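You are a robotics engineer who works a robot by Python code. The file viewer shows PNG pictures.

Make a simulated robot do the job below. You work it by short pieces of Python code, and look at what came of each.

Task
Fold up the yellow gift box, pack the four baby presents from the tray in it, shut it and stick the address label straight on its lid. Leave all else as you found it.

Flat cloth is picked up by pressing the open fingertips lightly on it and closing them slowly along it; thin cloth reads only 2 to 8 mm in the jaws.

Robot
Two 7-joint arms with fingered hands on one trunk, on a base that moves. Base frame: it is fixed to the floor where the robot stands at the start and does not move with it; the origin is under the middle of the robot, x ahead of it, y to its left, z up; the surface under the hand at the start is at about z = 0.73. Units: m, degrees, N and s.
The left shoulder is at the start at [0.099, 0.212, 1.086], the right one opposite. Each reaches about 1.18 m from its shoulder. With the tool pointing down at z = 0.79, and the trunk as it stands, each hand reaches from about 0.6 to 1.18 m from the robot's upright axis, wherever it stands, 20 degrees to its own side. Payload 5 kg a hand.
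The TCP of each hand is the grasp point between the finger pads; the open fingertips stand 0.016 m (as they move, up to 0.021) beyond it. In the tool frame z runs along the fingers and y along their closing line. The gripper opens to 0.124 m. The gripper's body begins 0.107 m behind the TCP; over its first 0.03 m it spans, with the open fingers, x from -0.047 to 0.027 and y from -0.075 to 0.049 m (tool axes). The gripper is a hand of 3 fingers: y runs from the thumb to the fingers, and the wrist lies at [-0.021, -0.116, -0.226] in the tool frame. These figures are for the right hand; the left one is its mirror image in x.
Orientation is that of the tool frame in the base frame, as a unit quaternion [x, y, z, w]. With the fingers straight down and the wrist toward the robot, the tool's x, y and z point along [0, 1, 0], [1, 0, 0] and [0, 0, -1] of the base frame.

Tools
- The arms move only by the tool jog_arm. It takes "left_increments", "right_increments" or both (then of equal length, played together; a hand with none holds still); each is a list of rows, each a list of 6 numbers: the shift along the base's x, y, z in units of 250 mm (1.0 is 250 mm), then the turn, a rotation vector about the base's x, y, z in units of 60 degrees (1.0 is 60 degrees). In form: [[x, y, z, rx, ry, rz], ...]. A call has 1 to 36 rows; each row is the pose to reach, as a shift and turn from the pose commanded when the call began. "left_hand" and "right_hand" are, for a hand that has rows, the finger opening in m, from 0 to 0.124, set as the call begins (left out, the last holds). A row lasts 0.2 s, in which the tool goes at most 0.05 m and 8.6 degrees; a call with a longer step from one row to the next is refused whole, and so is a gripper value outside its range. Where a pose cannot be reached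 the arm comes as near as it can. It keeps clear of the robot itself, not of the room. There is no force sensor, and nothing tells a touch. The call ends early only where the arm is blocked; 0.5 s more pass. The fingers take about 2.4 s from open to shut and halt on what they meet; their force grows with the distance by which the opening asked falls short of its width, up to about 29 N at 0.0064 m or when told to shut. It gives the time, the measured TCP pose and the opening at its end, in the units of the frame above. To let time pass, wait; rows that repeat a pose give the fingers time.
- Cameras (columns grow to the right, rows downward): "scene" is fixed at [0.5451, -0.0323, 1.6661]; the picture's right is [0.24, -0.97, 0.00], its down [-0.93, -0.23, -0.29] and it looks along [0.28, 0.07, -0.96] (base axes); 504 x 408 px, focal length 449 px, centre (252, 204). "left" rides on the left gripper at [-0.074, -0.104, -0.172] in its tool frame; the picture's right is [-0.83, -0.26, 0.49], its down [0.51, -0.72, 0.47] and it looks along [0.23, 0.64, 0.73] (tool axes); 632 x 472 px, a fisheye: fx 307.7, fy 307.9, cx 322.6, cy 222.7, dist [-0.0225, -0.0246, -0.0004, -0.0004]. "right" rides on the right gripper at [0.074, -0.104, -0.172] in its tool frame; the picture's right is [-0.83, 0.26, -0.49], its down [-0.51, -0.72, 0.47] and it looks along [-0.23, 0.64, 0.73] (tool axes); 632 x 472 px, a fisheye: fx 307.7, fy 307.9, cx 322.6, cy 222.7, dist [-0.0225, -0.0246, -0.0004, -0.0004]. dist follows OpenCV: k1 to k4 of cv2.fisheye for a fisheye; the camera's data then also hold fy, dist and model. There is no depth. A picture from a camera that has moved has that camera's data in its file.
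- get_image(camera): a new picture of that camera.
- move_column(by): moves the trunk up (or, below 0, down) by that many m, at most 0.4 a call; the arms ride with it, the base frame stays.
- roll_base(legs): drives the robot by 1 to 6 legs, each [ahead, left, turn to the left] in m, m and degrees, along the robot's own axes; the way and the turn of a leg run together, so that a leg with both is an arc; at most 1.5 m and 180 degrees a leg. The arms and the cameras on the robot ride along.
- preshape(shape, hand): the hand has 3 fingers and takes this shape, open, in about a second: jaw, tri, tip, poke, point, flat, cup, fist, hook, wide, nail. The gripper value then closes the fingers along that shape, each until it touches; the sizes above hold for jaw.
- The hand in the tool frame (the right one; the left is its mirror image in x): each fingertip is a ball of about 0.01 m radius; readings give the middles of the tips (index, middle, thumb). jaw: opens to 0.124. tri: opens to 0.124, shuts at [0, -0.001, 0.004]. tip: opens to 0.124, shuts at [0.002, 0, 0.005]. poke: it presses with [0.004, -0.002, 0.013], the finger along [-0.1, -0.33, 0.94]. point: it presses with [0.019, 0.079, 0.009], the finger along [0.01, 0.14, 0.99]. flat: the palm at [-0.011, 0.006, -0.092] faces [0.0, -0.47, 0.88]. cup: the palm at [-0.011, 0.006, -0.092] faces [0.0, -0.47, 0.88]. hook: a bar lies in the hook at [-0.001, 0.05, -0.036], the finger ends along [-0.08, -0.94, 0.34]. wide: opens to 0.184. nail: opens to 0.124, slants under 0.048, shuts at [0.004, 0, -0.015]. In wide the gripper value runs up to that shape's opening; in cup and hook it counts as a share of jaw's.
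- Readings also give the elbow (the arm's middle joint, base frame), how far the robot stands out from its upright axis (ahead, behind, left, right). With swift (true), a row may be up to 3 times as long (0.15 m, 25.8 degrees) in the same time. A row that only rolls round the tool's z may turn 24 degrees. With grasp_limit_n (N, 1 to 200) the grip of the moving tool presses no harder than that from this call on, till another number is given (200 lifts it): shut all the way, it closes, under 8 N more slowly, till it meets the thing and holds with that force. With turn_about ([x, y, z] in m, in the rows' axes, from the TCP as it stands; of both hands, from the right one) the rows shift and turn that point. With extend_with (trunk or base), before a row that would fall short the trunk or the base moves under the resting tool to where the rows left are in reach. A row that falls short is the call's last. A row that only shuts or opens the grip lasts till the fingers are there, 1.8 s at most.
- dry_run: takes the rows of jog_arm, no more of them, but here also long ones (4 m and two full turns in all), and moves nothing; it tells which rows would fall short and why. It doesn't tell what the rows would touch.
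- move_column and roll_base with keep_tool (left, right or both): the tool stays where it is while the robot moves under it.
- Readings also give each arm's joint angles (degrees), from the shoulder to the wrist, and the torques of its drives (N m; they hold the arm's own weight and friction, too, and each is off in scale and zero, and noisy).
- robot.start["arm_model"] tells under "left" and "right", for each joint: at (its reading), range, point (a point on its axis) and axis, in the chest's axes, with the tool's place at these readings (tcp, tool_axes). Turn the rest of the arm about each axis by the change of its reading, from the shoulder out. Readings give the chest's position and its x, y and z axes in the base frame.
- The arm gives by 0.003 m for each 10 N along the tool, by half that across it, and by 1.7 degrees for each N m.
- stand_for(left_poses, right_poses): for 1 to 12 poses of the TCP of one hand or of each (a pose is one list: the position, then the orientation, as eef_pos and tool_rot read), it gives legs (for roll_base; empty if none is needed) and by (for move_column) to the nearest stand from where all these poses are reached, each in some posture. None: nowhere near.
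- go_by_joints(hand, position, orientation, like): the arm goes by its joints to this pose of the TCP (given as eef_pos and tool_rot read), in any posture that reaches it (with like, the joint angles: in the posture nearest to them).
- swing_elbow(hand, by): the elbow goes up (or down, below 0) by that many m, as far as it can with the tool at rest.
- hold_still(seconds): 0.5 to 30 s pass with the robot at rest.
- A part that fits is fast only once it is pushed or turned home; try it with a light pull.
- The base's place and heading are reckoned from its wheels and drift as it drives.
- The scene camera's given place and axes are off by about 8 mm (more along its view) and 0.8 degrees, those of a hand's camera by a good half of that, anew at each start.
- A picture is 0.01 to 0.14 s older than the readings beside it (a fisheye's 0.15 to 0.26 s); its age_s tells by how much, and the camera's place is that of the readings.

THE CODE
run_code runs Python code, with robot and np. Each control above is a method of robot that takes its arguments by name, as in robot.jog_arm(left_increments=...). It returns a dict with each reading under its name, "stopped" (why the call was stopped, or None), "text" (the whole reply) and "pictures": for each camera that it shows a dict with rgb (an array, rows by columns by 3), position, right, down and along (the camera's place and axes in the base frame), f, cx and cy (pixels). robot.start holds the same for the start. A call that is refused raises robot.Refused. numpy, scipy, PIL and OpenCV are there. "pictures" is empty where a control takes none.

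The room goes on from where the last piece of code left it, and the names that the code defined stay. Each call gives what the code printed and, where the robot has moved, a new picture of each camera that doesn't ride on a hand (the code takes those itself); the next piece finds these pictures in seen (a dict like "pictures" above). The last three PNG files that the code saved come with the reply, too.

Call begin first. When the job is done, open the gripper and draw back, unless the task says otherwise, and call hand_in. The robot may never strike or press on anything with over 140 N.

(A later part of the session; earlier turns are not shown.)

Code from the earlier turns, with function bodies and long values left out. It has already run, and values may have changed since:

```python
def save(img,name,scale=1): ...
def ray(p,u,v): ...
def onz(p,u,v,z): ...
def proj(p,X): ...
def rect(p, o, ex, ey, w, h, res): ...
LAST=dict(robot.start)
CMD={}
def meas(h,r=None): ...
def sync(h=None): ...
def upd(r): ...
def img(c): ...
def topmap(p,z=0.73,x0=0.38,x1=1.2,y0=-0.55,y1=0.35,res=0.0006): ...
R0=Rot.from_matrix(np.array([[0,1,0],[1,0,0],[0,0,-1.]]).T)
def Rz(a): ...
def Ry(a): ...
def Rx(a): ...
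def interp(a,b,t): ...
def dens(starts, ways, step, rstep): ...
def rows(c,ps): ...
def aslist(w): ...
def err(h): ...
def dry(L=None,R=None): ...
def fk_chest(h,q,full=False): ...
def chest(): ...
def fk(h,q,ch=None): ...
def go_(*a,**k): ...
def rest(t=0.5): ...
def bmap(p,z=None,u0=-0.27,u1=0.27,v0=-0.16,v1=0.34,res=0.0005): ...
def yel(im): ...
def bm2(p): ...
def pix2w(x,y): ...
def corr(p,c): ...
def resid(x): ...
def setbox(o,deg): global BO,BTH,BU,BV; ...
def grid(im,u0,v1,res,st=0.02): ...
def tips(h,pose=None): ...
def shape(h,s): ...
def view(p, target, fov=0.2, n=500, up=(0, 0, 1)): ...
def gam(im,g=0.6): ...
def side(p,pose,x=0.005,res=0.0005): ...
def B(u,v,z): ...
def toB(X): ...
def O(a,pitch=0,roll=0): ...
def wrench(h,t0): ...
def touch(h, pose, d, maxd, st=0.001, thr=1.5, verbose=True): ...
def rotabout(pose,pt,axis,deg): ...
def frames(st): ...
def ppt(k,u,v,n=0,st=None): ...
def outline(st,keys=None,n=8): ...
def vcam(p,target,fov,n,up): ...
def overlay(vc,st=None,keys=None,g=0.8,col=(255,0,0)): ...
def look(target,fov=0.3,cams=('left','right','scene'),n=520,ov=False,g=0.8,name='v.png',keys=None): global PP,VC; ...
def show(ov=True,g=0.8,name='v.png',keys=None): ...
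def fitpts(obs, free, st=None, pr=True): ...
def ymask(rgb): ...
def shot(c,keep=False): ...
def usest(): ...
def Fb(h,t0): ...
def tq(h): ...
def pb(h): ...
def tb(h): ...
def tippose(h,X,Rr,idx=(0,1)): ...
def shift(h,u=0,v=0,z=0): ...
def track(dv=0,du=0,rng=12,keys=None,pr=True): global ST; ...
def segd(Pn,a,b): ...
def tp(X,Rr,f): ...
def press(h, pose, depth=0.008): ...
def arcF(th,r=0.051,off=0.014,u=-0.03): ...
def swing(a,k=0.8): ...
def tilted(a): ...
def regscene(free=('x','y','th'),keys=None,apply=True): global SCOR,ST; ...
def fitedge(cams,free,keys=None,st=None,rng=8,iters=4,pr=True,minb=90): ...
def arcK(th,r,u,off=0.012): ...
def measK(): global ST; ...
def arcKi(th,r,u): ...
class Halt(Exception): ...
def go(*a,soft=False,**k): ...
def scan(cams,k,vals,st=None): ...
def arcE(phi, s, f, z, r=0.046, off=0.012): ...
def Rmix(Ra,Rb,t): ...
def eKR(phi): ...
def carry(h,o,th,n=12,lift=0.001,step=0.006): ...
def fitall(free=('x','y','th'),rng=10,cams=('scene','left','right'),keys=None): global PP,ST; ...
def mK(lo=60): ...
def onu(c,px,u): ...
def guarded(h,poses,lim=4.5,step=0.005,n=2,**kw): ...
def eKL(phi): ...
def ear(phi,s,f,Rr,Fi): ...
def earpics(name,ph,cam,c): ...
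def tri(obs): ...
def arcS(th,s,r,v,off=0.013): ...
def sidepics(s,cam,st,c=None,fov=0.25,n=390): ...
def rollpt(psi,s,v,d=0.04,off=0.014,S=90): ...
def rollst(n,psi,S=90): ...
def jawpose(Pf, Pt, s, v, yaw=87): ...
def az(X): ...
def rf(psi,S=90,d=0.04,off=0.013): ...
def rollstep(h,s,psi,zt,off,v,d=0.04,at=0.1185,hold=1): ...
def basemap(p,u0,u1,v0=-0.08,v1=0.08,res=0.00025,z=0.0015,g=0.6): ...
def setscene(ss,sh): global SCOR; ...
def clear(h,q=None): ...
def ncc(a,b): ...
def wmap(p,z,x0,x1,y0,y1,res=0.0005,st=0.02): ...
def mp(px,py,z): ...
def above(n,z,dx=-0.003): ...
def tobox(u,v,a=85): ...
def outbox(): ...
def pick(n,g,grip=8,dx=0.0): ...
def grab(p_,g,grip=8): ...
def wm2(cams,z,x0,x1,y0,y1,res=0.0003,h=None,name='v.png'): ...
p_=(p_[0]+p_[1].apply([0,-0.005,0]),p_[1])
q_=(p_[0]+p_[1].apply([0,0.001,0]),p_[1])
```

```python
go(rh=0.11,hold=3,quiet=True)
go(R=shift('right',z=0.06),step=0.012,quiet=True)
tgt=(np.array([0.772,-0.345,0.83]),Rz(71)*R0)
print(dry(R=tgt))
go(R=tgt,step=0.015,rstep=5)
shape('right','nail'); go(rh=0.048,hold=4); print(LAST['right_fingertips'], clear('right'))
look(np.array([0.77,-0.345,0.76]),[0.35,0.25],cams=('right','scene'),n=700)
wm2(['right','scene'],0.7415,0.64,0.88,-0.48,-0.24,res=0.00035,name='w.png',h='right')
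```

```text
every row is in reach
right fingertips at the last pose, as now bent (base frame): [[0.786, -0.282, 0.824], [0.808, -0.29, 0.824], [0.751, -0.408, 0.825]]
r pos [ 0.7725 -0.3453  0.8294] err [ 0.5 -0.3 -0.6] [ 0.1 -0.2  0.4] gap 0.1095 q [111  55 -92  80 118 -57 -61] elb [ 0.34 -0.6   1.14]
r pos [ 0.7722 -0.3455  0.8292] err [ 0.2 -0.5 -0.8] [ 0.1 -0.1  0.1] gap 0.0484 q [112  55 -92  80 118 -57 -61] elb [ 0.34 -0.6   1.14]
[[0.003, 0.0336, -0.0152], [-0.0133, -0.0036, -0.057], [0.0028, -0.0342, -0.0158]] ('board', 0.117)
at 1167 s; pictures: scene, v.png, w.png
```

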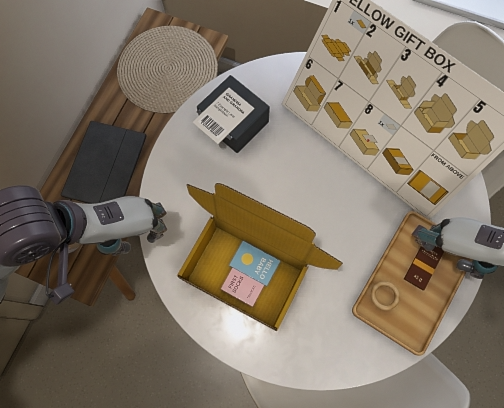

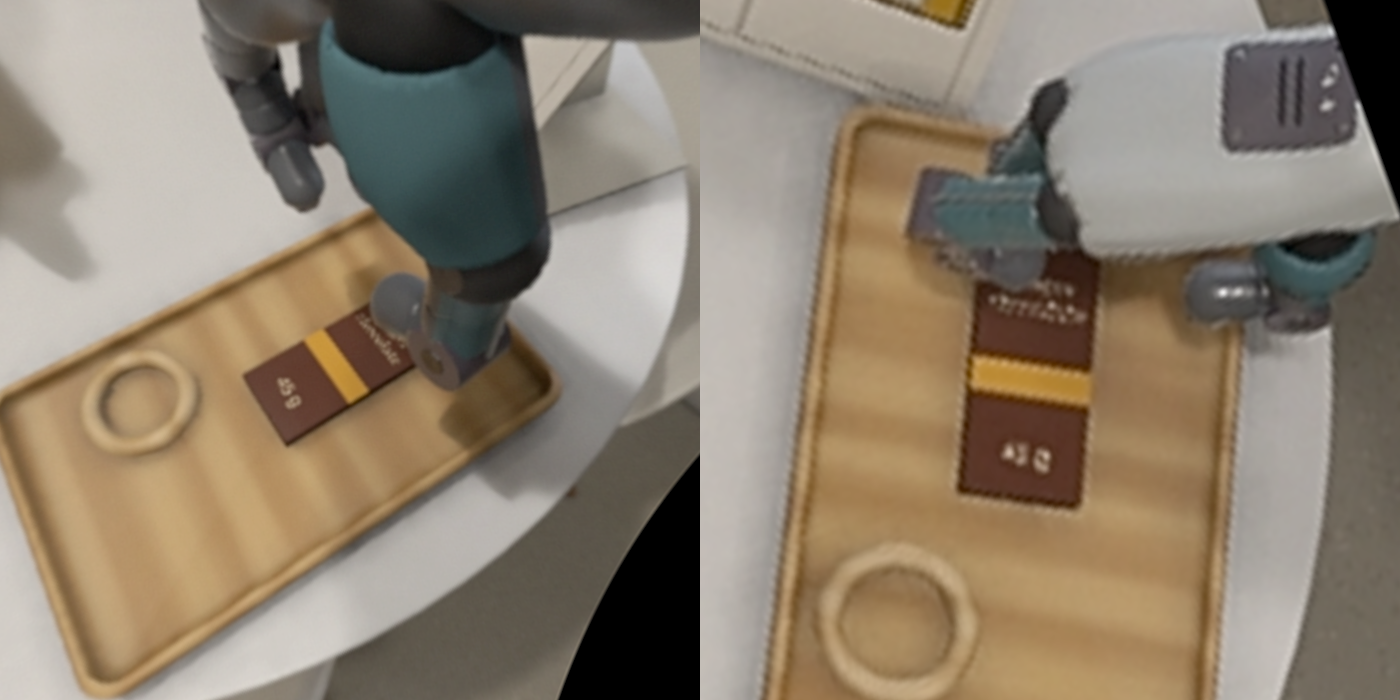

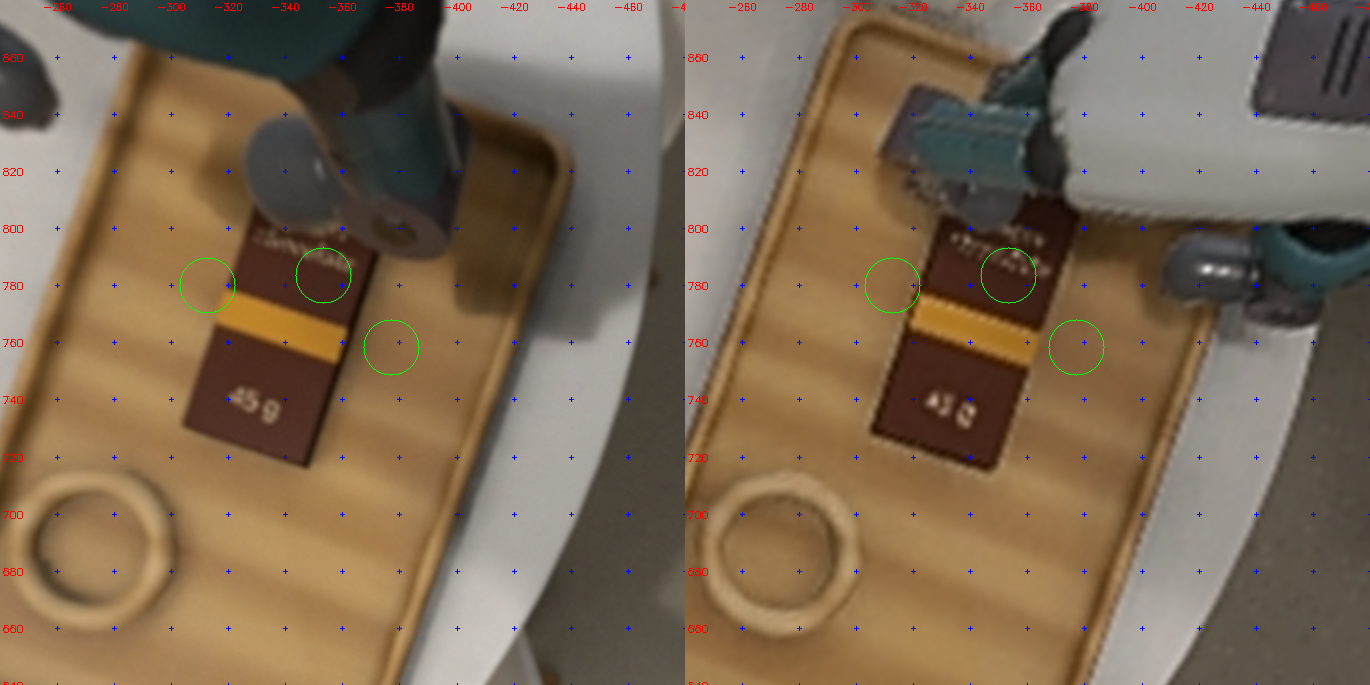

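```python
Rn=Rz(71.2)*R0
def nailpose(c,z,R): return tp(np.array([c[0],c[1],z]),R,np.array([0.003,-0.0003,-0.0155]))
go(R=nailpose((0.7697,-0.3425),0.757,Rn),step=0.012)
print(tips('right'))
look(np.array([0.77,-0.345,0.745]),[0.25,0.2,0.2],cams=('right','scene','left'),n=600)
wm2(['right','scene'],0.7415,0.70,0.84,-0.41,-0.27,res=0.00025,name='w.png',h='right')
```

```text
r pos [ 0.7733 -0.3436  0.7414] err [ 0.7 -0.4 -0.1] [ 0.1 -0.1 -0.1] gap 0.0484 q [105  52 -92  76 119 -53 -66] elb [ 0.35 -0.58  1.09]
[[ 0.7813 -0.3109  0.7567]
 [ 0.7846 -0.3514  0.7984]
 [ 0.7595 -0.3751  0.7571]]
at 1169 s; pictures: scene, v.png, w.png
```

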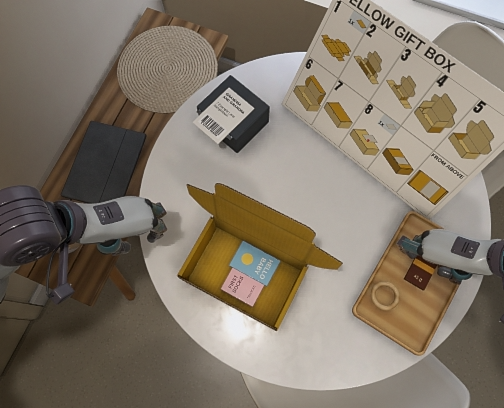

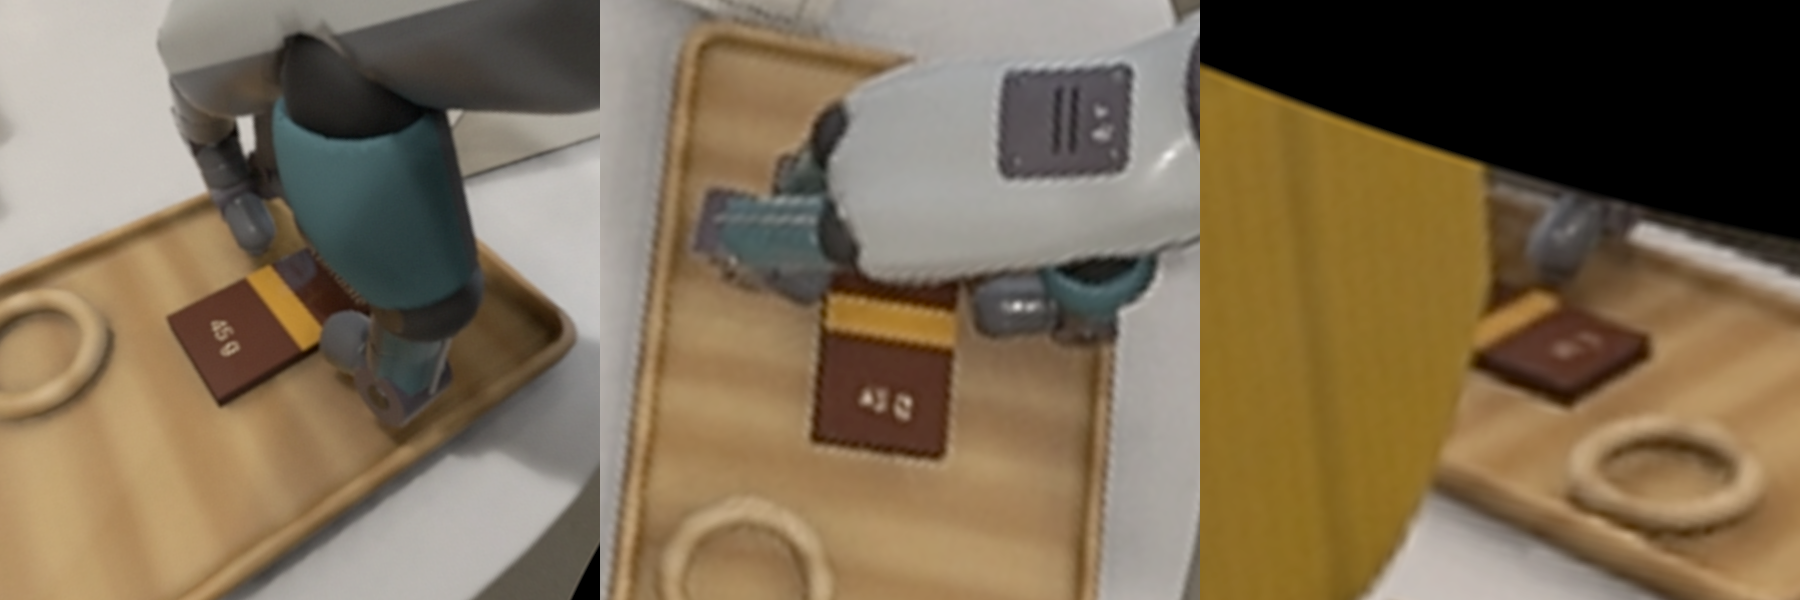

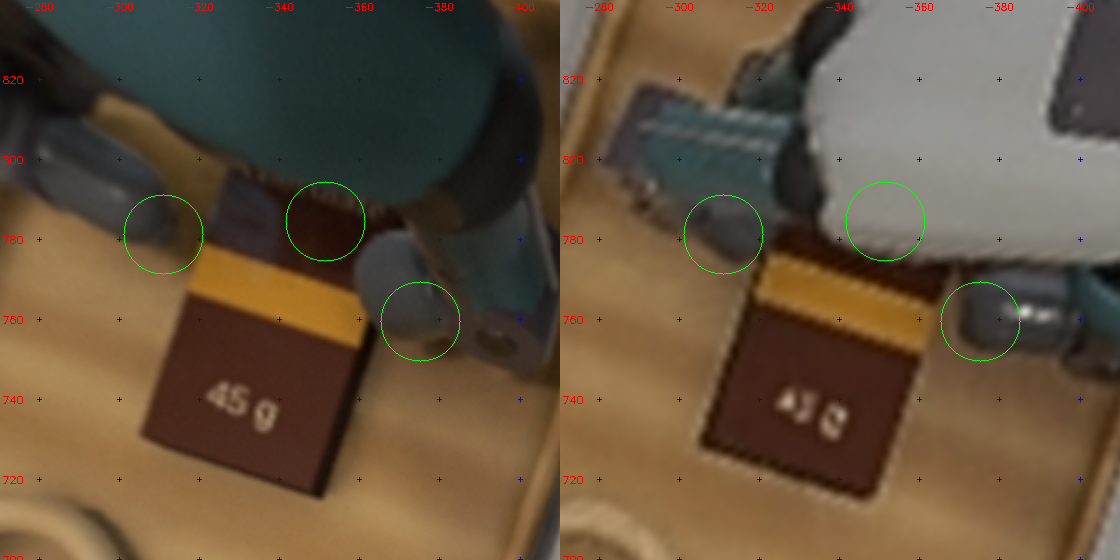

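```python
pn=nailpose((0.7697,-0.342),0.751,Rn)
go(R=pn,step=0.003,quiet=True)
s=touch('right',pn,[0,0,-1],0.010,0.001,1.8)
print(s,tips('right'))
look(np.array([0.77,-0.345,0.745]),[0.25,0.2,0.2],cams=('right','scene','left'),n=600)
```

```text
0.0010 lag -0.8 F [ 1.  -1.6 -0.4] df 0.0 [322.3 195.5   3.7]
0.0020 lag -1.5 F [ 1.5  0.3 -0.3] df 0.0 [322.5 195.3   2. ]
0.0030 lag -0.5 F [ 0.2  0.4 -0. ] df 0.0 [321.1 195.4   2. ]
0.0040 lag 0.5 F [3.5 0.2 0.8] df 1.1 [320.9 195.4   2. ]
0.0050 lag 1.5 F [ 0.1 -0.6  5.2] df 0.8 [321.1 195.5   2. ]
0.0060 lag 2.2 F [-0.1 -1.3  5.4] df 0.9 [320.7 195.4   1.7]
0.006 [[ 0.7811 -0.3102  0.7467]
 [ 0.7846 -0.3501  0.7887]
 [ 0.7597 -0.3736  0.7473]]
at 1173 s; pictures: scene, v.png
```

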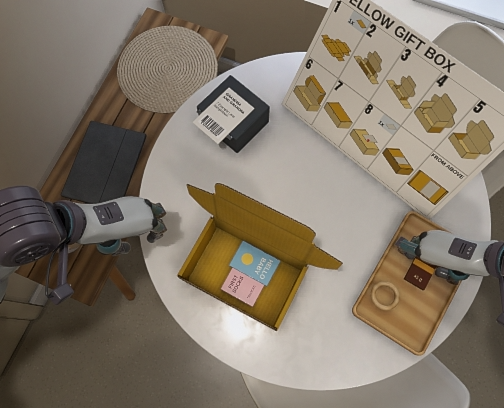

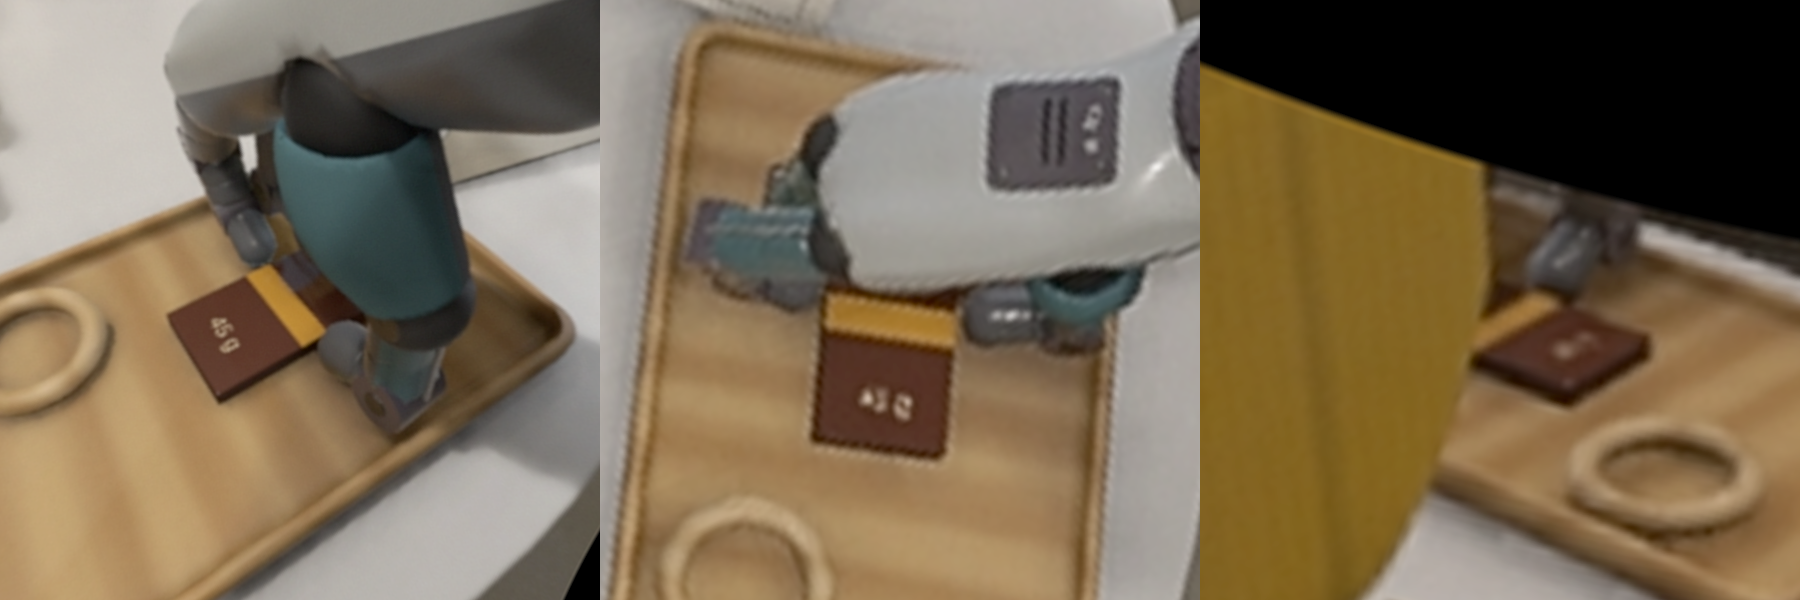

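```python
go(R=shift('right',z=0.001),quiet=True)
go(rh=0.0,grasp_limit_n=6,hold=6); print(LAST['right_fingertips'])
go(R=shift('right',z=0.017),step=0.003)
print(LAST['right_fingertips'])
look(np.array([0.77,-0.345,0.755]),[0.25,0.2,0.2],cams=('right','scene','left'),n=600)
```

```text
r pos [ 0.7735 -0.3426  0.7313] err [0.9 0.1 0.8] [ 0.1 -0.1  0. ] gap 0.0405 q [105  52 -93  75 120 -52 -67] elb [ 0.35 -0.59  1.09]
[[0.0044, 0.0297, -0.0148], [-0.0127, -0.0029, -0.0707], [0.0026, -0.0312, -0.017]]
r pos [ 0.7738 -0.3433  0.7481] err [ 1.2 -0.6  0.6] [-0.  -0.1  0. ] gap 0.0406 q [106  52 -93  76 119 -53 -65] elb [ 0.35 -0.59  1.1 ]
[[0.0044, 0.0297, -0.0148], [-0.014, -0.0029, -0.0709], [0.0026, -0.0312, -0.017]]
at 1177 s; pictures: scene, v.png
```

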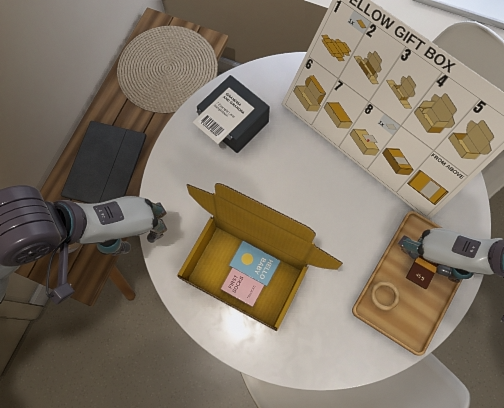

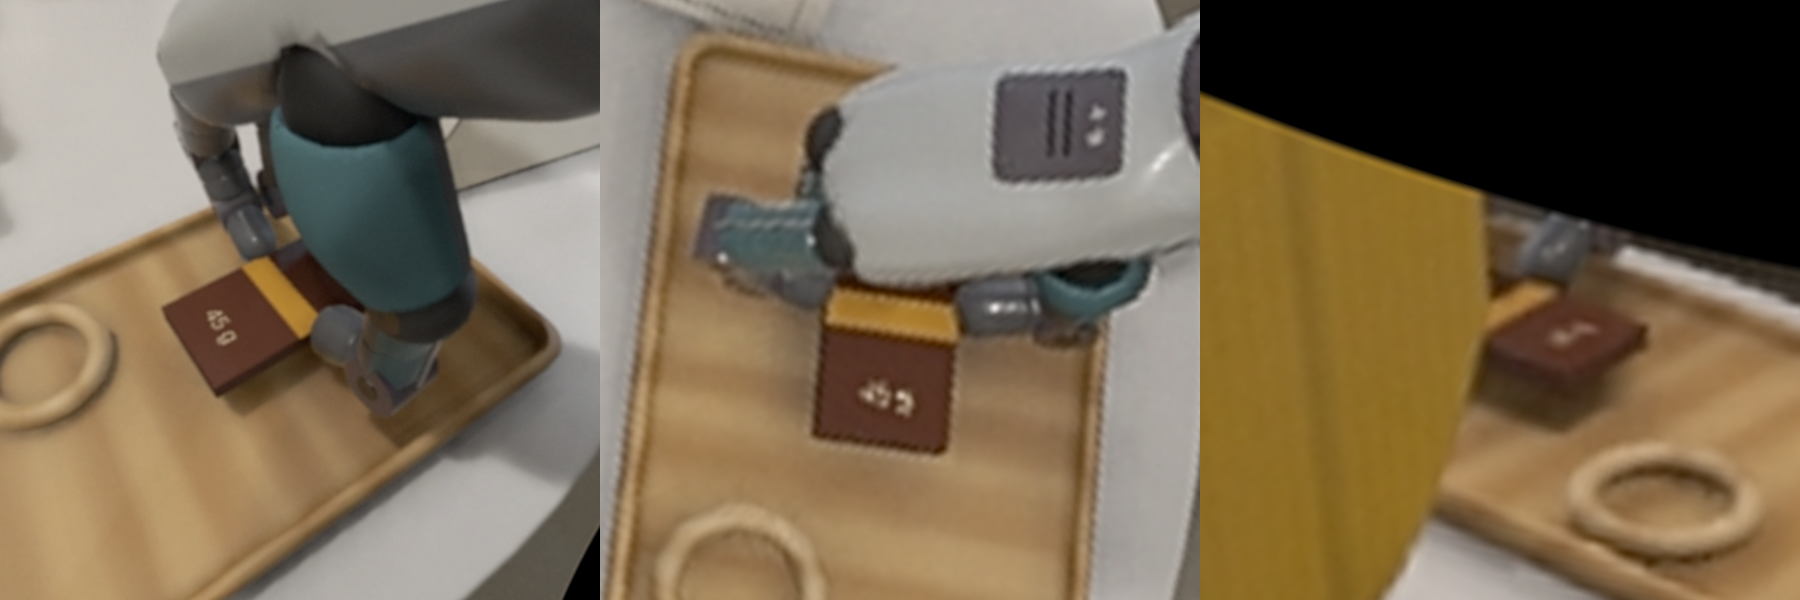

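```python
go(R=shift('right',z=0.80-CMD['right'][0][2]),step=0.008,quiet=True)
path=[(B(0.30,0.10,0.09),O(85,0,0)),(B(0.24,-0.005,0.10),O(87,0,0)),(B(0.10,-0.015,0.105),O(90,0,0)),(B(-0.012,-0.005,0.10),O(90,0,0))]
print(dry(R=path))
go(R=path,step=0.012)
print(LAST['right_fingertips'])
look(B(-0.012,0,0.06),[0.4,0.35,0.35],cams=('right','scene','left'),n=600)
```

```text
every row is in reach
right fingertips at the last pose, as now bent (base frame): [[0.662, 0.059, 0.844], [0.671, 0.022, 0.9], [0.649, -0.001, 0.846]]
r pos [0.6592 0.0282 0.8288] err [ 0.8 -0.6 -1.2] [0.2 0.1 0.2] gap 0.0383 q [116  35 -99 105  90 -43 -12] elb [ 0.46 -0.48  1.14]
[[0.0034, 0.0277, -0.015], [-0.014, -0.0029, -0.0709], [0.0029, -0.031, -0.0165]]
at 1189 s; pictures: scene, v.png
```

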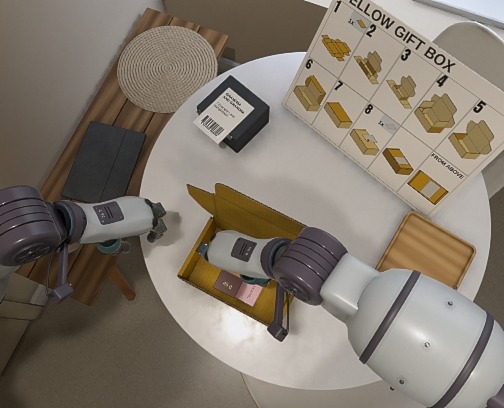

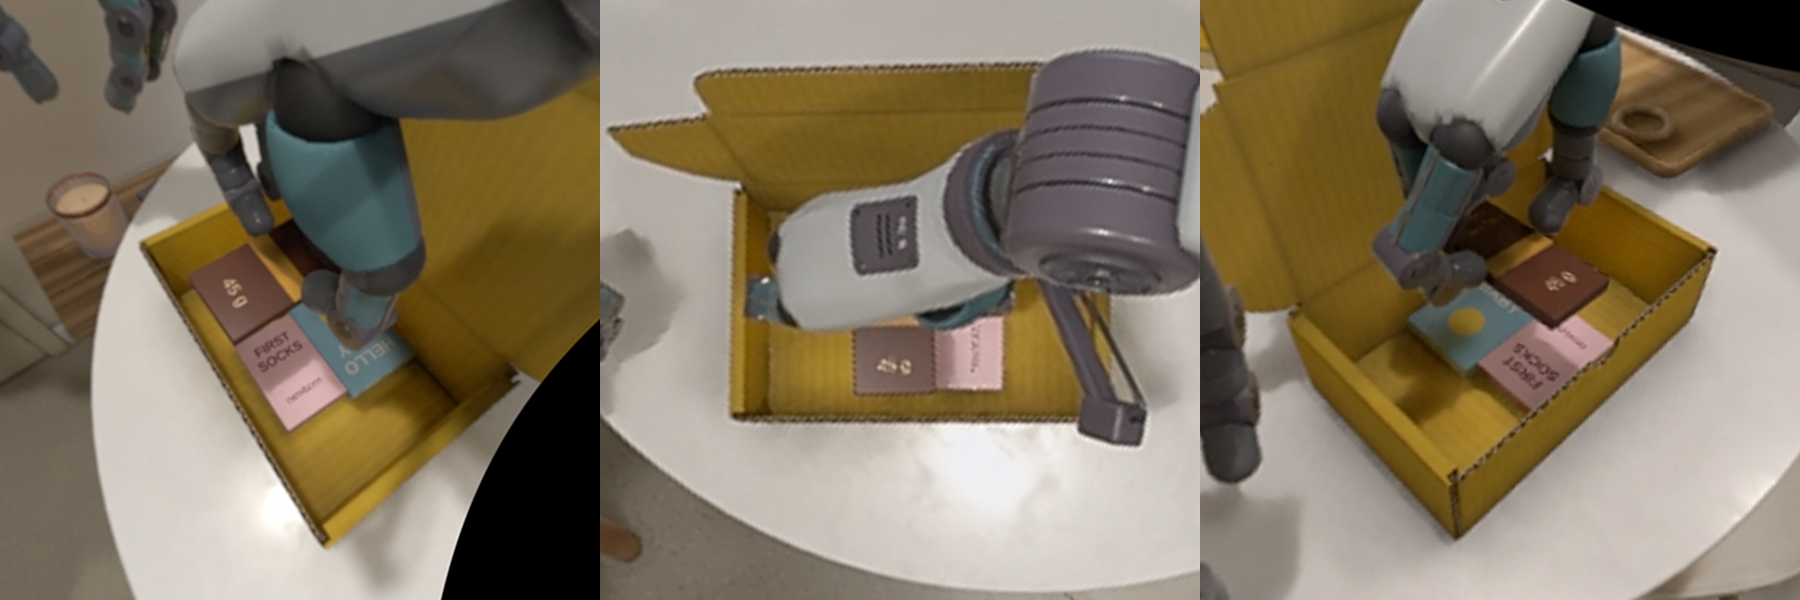

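```python
go(R=[(B(-0.008,0.007,0.07),O(90,0,0)),(B(-0.008,0.009,0.014),O(90,0,0))],step=0.012)
s=touch('right',CMD['right'],[0,0,-1],0.010,0.0015,1.4)
print(s,tb('right'))
go(R=shift('right',z=0.001),quiet=True)
go(rh=0.048,hold=3)
look(B(-0.012,0,0.03),[0.3,0.3,0.3],cams=('right','scene','left'),n=600)
```

```text
r pos [0.6712 0.0206 0.7453] err [ 0.2 -1.   1.3] [0.2 0.1 0.2] gap 0.039 q [ 110   33 -102   99   89  -38  -17] elb [ 0.46 -0.47  1.09]
0.0015 lag 0.5 F [ 1.7 -2.   0.6] df 1.3 [-6.   9.8 13. ]
0.0030 lag 1.2 F [ 0.5 -1.4  0.8] df 1.3 [-8.6  9.8 12.2]
0.0045 lag 2.4 F [ 0.4 -2.9  2.1] df 1.5 [-7.1  8.8 11.9]
0.0045000000000000005 [[-37.1   5.6  25.8]
 [ -4.1  22.9  82.8]
 [ 21.8   6.3  29.1]]
r pos [0.6712 0.0213 0.7394] err [ 0.2 -0.3 -1.1] [0.  0.2 0.2] gap 0.0483 q [ 109   33 -102   99   88  -38  -17] elb [ 0.46 -0.47  1.09]
at 1195 s; pictures: scene, v.png
```

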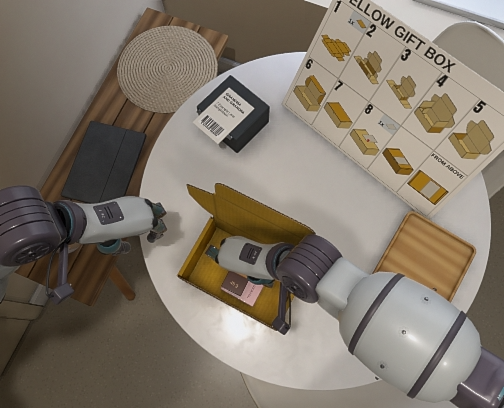

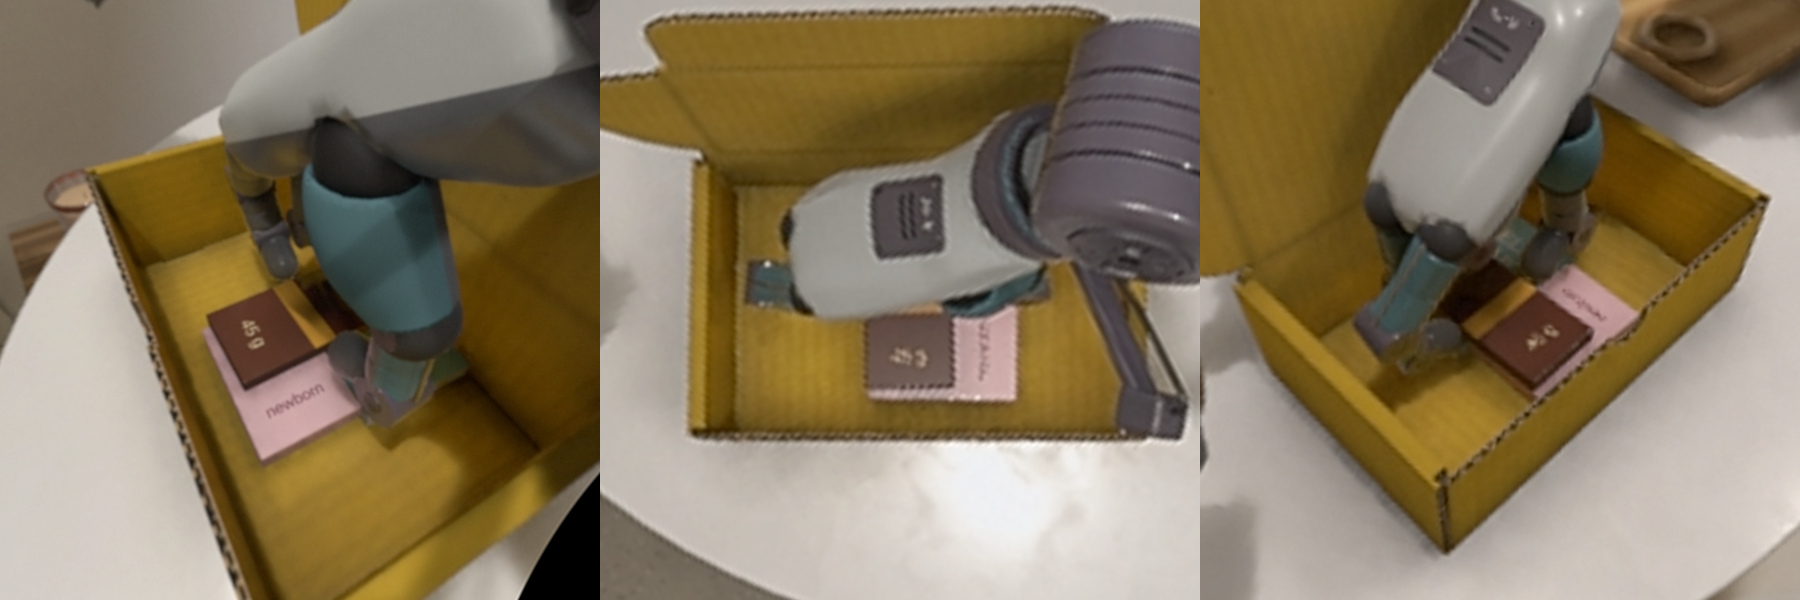

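```python
go(rh=0.051,hold=2,quiet=True)
go(R=shift('right',z=0.03),step=0.006,quiet=True)
go(R=[(B(-0.008,0.0,0.10),O(90,0,0)),(B(0.10,-0.015,0.105),O(90,0,0)),(B(0.24,-0.005,0.10),O(87,0,0))],step=0.02,quiet=True)
rc=np.array([0.689,-0.2755]); dirn=Rn.apply([0,1,0])[:2]
pc=rc-0.0235*dirn
go(R=nailpose(pc,0.775,Rn),step=0.015,rh=0.022)
print(tips('right'))
look(np.array([0.689,-0.28,0.745]),[0.25,0.2,0.2],cams=('right','scene','left'),n=600)
wm2(['right','scene'],0.741,0.62,0.76,-0.35,-0.21,res=0.00025,name='w.png',h='right')
```

```text
r pos [ 0.6872 -0.2992  0.7591] err [ 2.8 -0.8 -0.4] [0.1 0.1 0. ] gap 0.0221 q [108  60 -97  96 112 -46 -53] elb [ 0.3  -0.62  1.12]
[[ 0.689  -0.2773  0.7737]
 [ 0.6977 -0.3071  0.8155]
 [ 0.6776 -0.3194  0.7762]]
at 1204 s; pictures: scene, v.png, w.png
```

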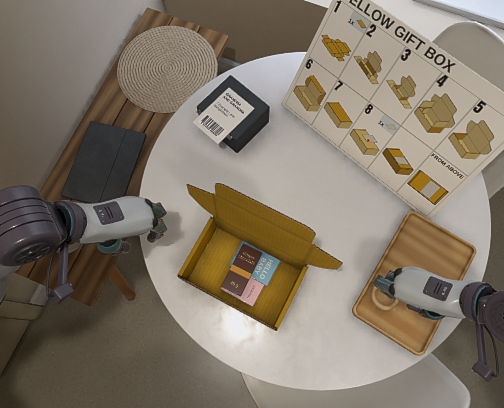

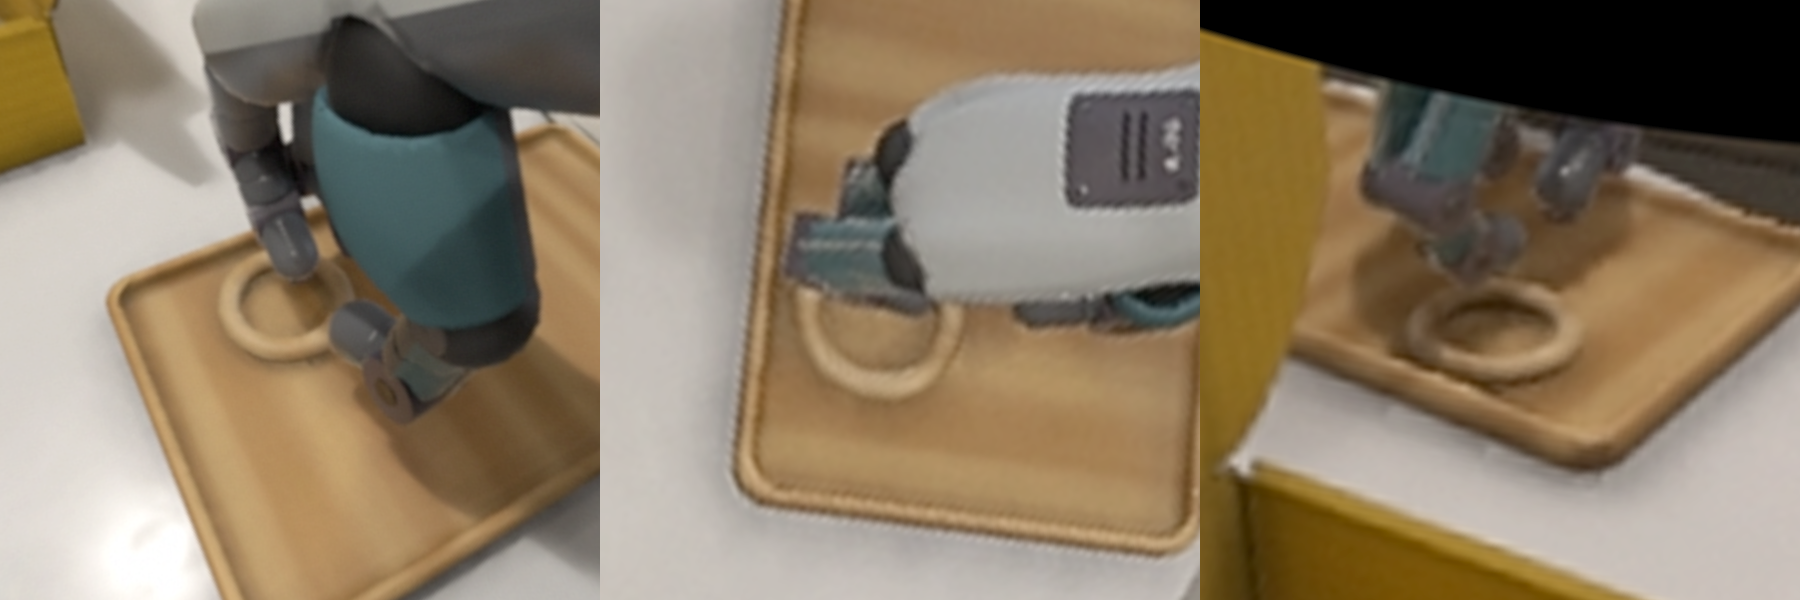

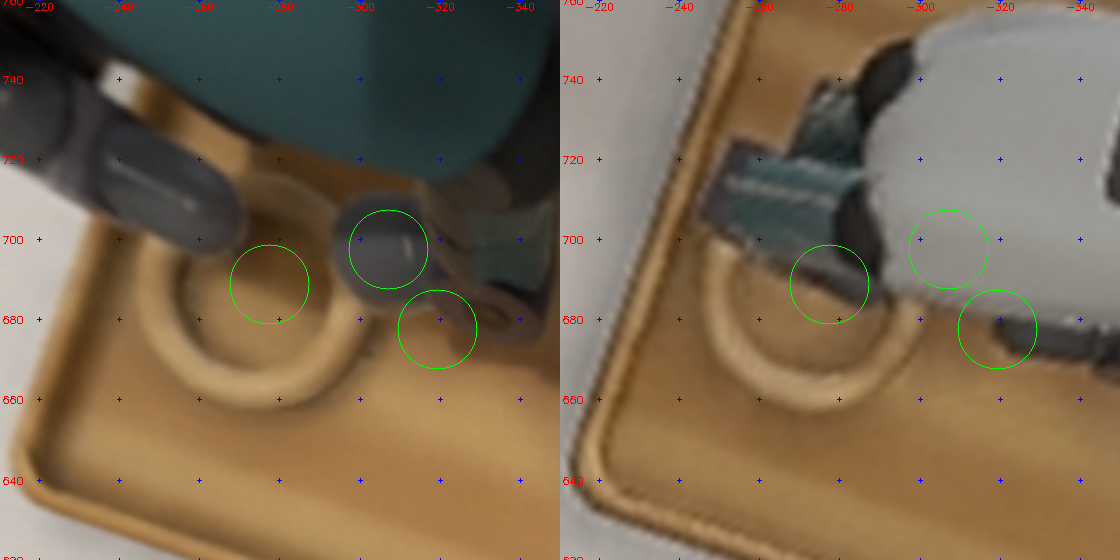

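```python
rc=np.array([0.6868,-0.2742]); pc=rc-0.0245*dirn
go(R=nailpose(pc,0.756,Rn),step=0.006,rh=0.018)
s=touch('right',CMD['right'],[0,0,-1],0.013,0.001,2.0)
print(s,tips('right'))
look(np.array([0.689,-0.28,0.745]),[0.2,0.2,0.16],cams=('right','scene','left'),n=600)
```

```text
r pos [ 0.6827 -0.298   0.7397] err [ 0.9  0.1 -0.8] [0.  0.1 0. ] gap 0.0182 q [106  60 -97  95 112 -44 -54] elb [ 0.3  -0.62  1.11]
0.0010 lag -2.2 F [-1.3 -0.2  0.8] df 0.0 [300.9  96.1   7.3]
0.0020 lag -1.7 F [-0.2 -0.   0.3] df 0.0 [299.9  95.2   6.8]
0.0030 lag -1.5 F [-1.   1.  -0.7] df 0.0 [299.8  96.8   6. ]
0.0040 lag -1.1 F [-1.1  0.9  0.7] df 0.0 [299.1  97.    5.4]
0.0050 lag 0.0 F [ 1.7  0.9 -1.4] df 0.0 [299.   96.9   5.5]
0.0060 lag 0.2 F [-2.8  1.1  2.2] df 0.0 [299.6  96.5   4.7]
0.0070 lag -0.9 F [ 1.9  2.  -3. ] df 0.0 [301.4  96.2   2.6]
0.0080 lag -0.6 F [-2.2  0.8  0.1] df 0.0 [301.2  96.3   1.9]
0.0090 lag -0.1 F [-0.9  2.   2.5] df 0.0 [301.1  96.3   1.4]
0.0100 lag 1.1 F [2.7 2.8 0. ] df 0.0 [300.9  96.4   1.6]
0.0110 lag 2.1 F [-1.6  0.4  6.7] df 0.0 [300.8  96.2   1.6]
0.011000000000000003 [[ 0.683  -0.2796  0.7469]
 [ 0.6924 -0.307   0.788 ]
 [ 0.6724 -0.3162  0.7473]]
at 1211 s; pictures: scene, v.png
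```

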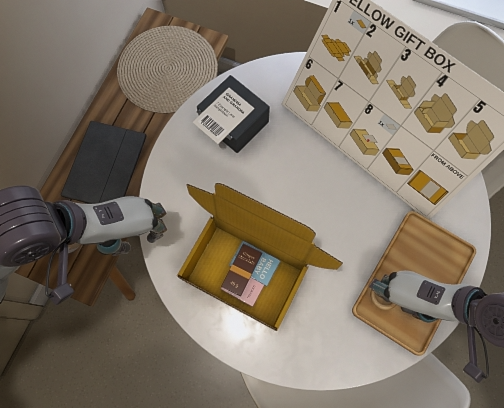

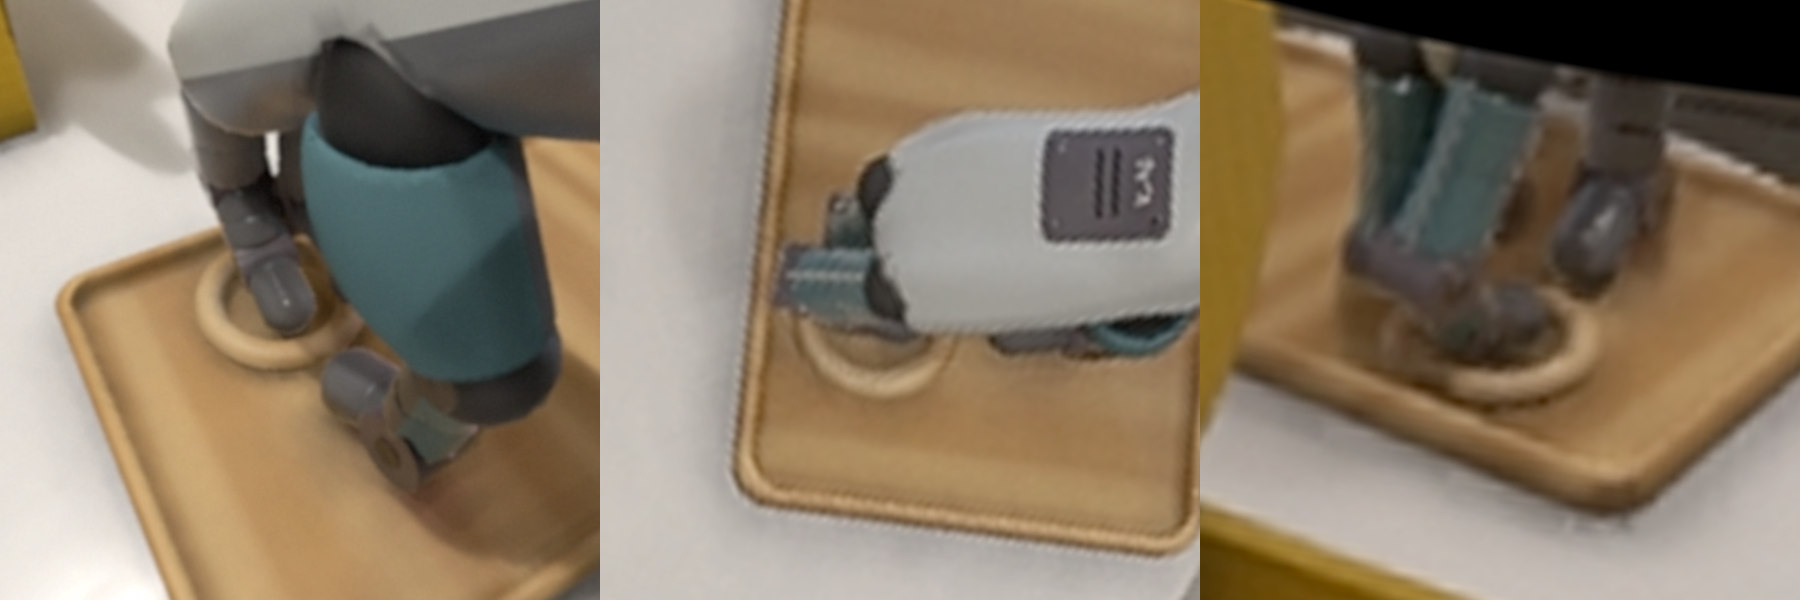

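```python
go(R=shift('right',z=0.001),quiet=True)
go(rh=0.0,grasp_limit_n=5,hold=6); print(LAST['right_fingertips'])
go(R=shift('right',z=0.02),step=0.004)
print(LAST['right_fingertips'])
look(np.array([0.689,-0.28,0.755]),[0.2,0.2,0.16],cams=('right','scene','left'),n=600)
```

```text
r pos [ 0.6829 -0.2981  0.7303] err [ 1.1 -0.  -0.2] [0.1 0.1 0. ] gap 0.0058 q [106  59 -97  94 112 -44 -55] elb [ 0.31 -0.62  1.11]
[[0.0057, 0.0102, -0.0152], [-0.0122, -0.0031, -0.0684], [0.003, -0.0146, -0.0171]]
r pos [ 0.6829 -0.298   0.7492] err [ 1.1  0.1 -1.3] [0. 0. 0.] gap 0.0057 q [107  60 -96  96 111 -46 -53] elb [ 0.3  -0.62  1.11]
[[0.0057, 0.0102, -0.0152], [-0.0122, -0.0031, -0.0684], [0.003, -0.0146, -0.0171]]
at 1215 s; pictures: scene, v.png
```

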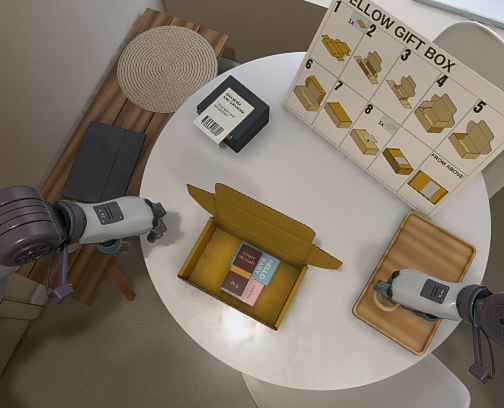

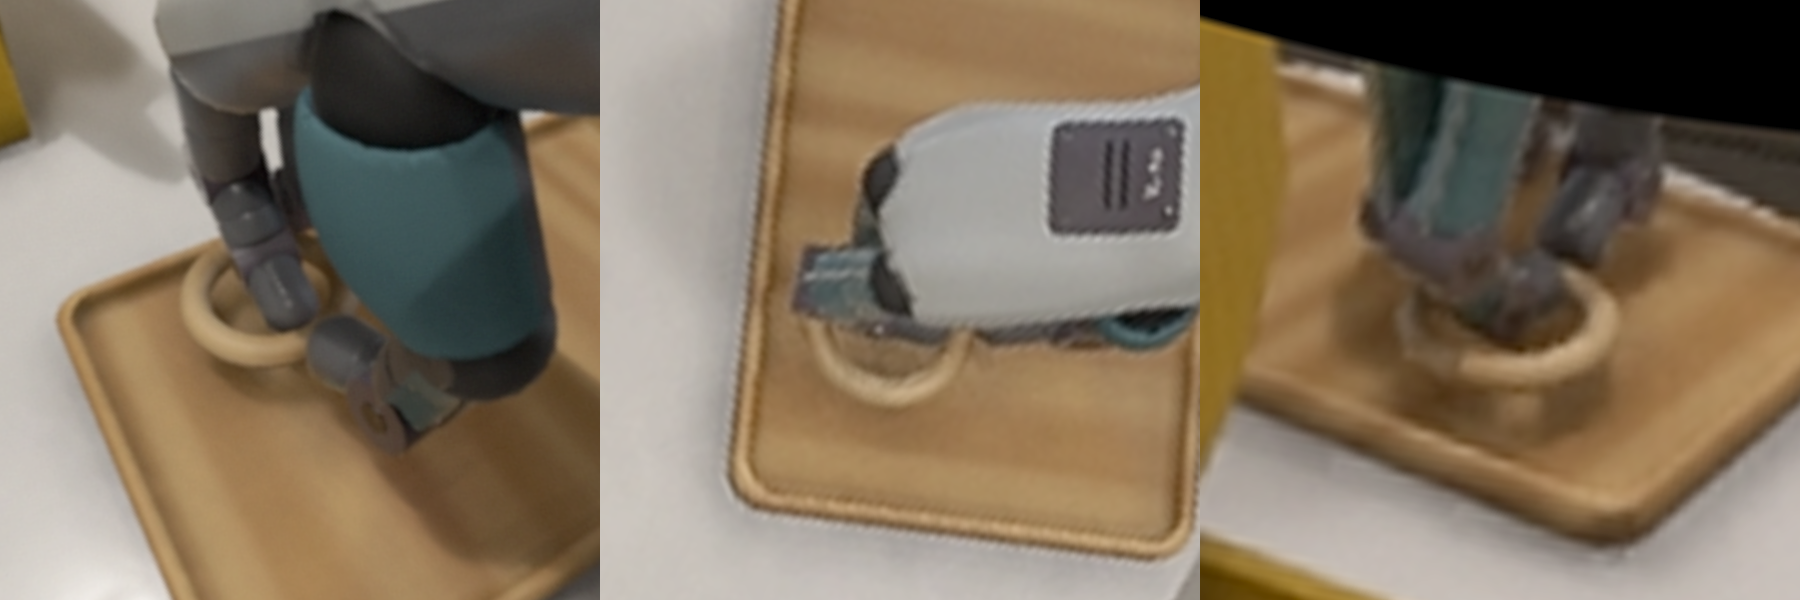

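```python
go(R=shift('right',z=0.81-CMD['right'][0][2]),step=0.01,quiet=True)
go(R=[(B(0.25,0.0,0.11),O(87,0,0)),(B(0.10,-0.01,0.11),O(90,0,0)),(B(0.014,0.0,0.105),O(90,0,0))],step=0.012)
print(LAST['right_fingertips'])
go(R=[(B(0.014,0.008,0.07),O(90,0,0)),(B(0.014,0.009,0.026),O(90,0,0))],step=0.012)
look(B(-0.008,0,0.03),[0.3,0.3,0.25],cams=('right','scene','left'),n=600)
```

```text
r pos [0.6569 0.0023 0.8342] err [-0.1 -0.1 -0.8] [-0.  -0.2  0. ] gap 0.005 q [116  38 -99 106  91 -43 -14] elb [ 0.45 -0.5   1.15]
[[0.0057, 0.0102, -0.0152], [-0.0118, -0.0025, -0.069], [0.003, -0.0146, -0.0171]]
r pos [0.6667 0.0006 0.7549] err [ 0.9  0.4 -1.1] [ 0.1 -0.2  0. ] gap 0.0046 q [ 111   36 -102  101   89  -38  -18] elb [ 0.45 -0.49  1.1 ]
at 1225 s; pictures: scene, v.png
```

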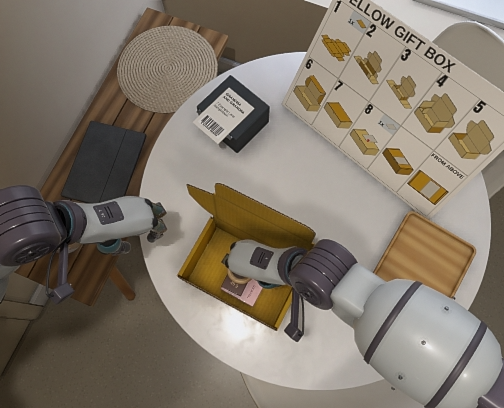

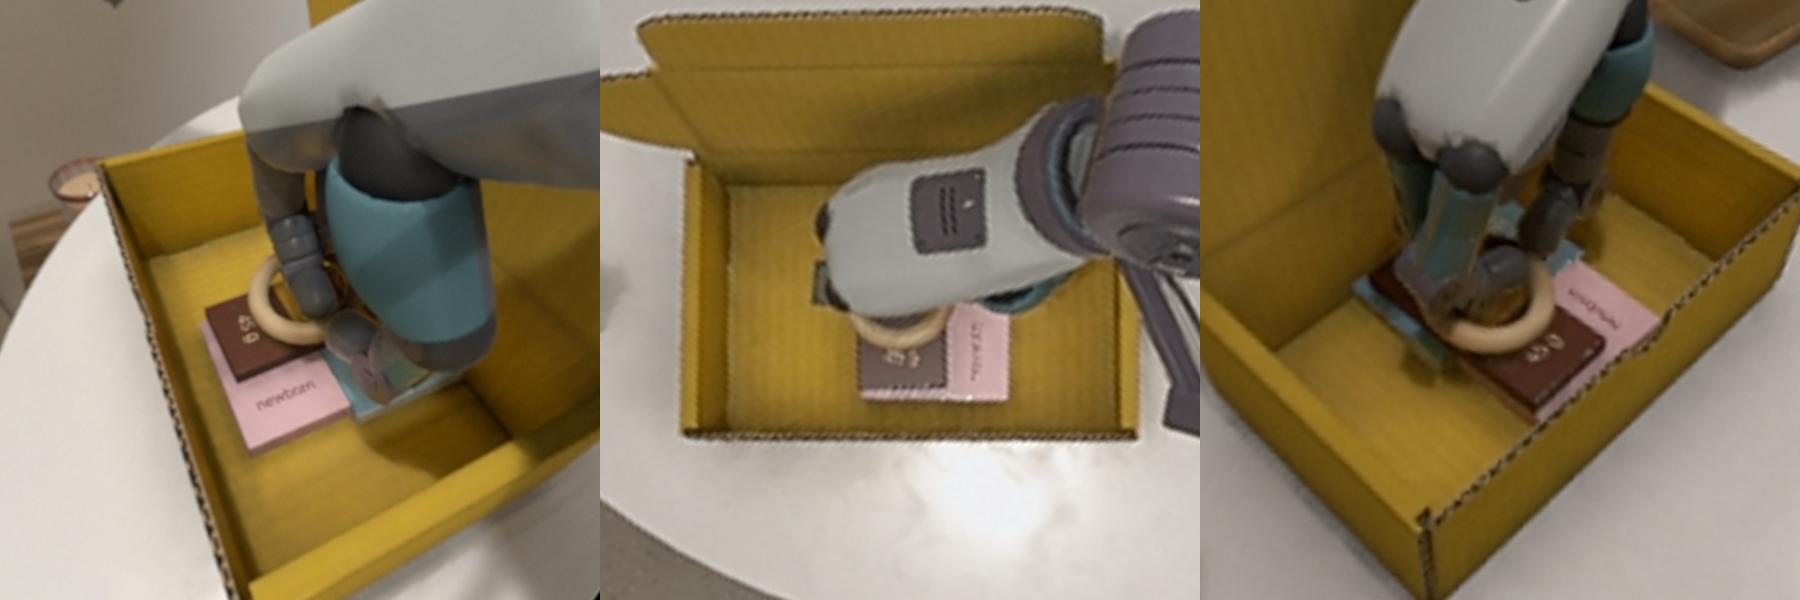

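```python
s=touch('right',CMD['right'],[0,0,-1],0.012,0.0015,1.5)
print(s,tb('right'))
go(R=shift('right',z=0.0015),quiet=True)
go(rh=0.02,hold=4)
go(R=shift('right',z=0.025),step=0.005,quiet=True)
go(R=[(B(0.014,0.0,0.11),O(90,0,0)),(B(0.10,-0.015,0.12),O(88,0,0)),(B(0.2,-0.03,0.14),O(60,0,0))],step=0.02,quiet=True)
look(B(0,0.03,0.06),[0.5,0.45,0.45],cams=('right','scene','left'),n=600)
```

```text
0.0015 lag -0.4 F [ 2.7  1.3 -1.6] df 0.0 [13.8  9.1 24.1]
0.0030 lag -1.5 F [ 1.4  1.5 -0.8] df 0.0 [13.6 10.9 21.5]
0.0045 lag -1.1 F [-0.4  0.3 -0.4] df 0.0 [14.1 10.5 20.4]
0.0060 lag 0.5 F [1.2 1.  0. ] df 0.0 [13.2 10.5 20.5]
0.0075 lag 0.7 F [ 0.  -2.   2.6] df 0.7 [14.1 10.8 19.2]
0.0090 lag 1.9 F [ 0.  -0.5  4.8] df 0.7 [13.9 10.8 18.9]
0.009 [[ 2.8  5.  34. ]
 [16.5 22.4 87.9]
 [27.9  9.1 35.1]]
r pos [0.6673 0.0009 0.7486] err [1.5 0.7 0.1] [ 0.3 -0.2  0. ] gap 0.0207 q [ 110   36 -101  101   89  -38  -18] elb [ 0.45 -0.49  1.1 ]
at 1237 s; pictures: scene, v.png
```

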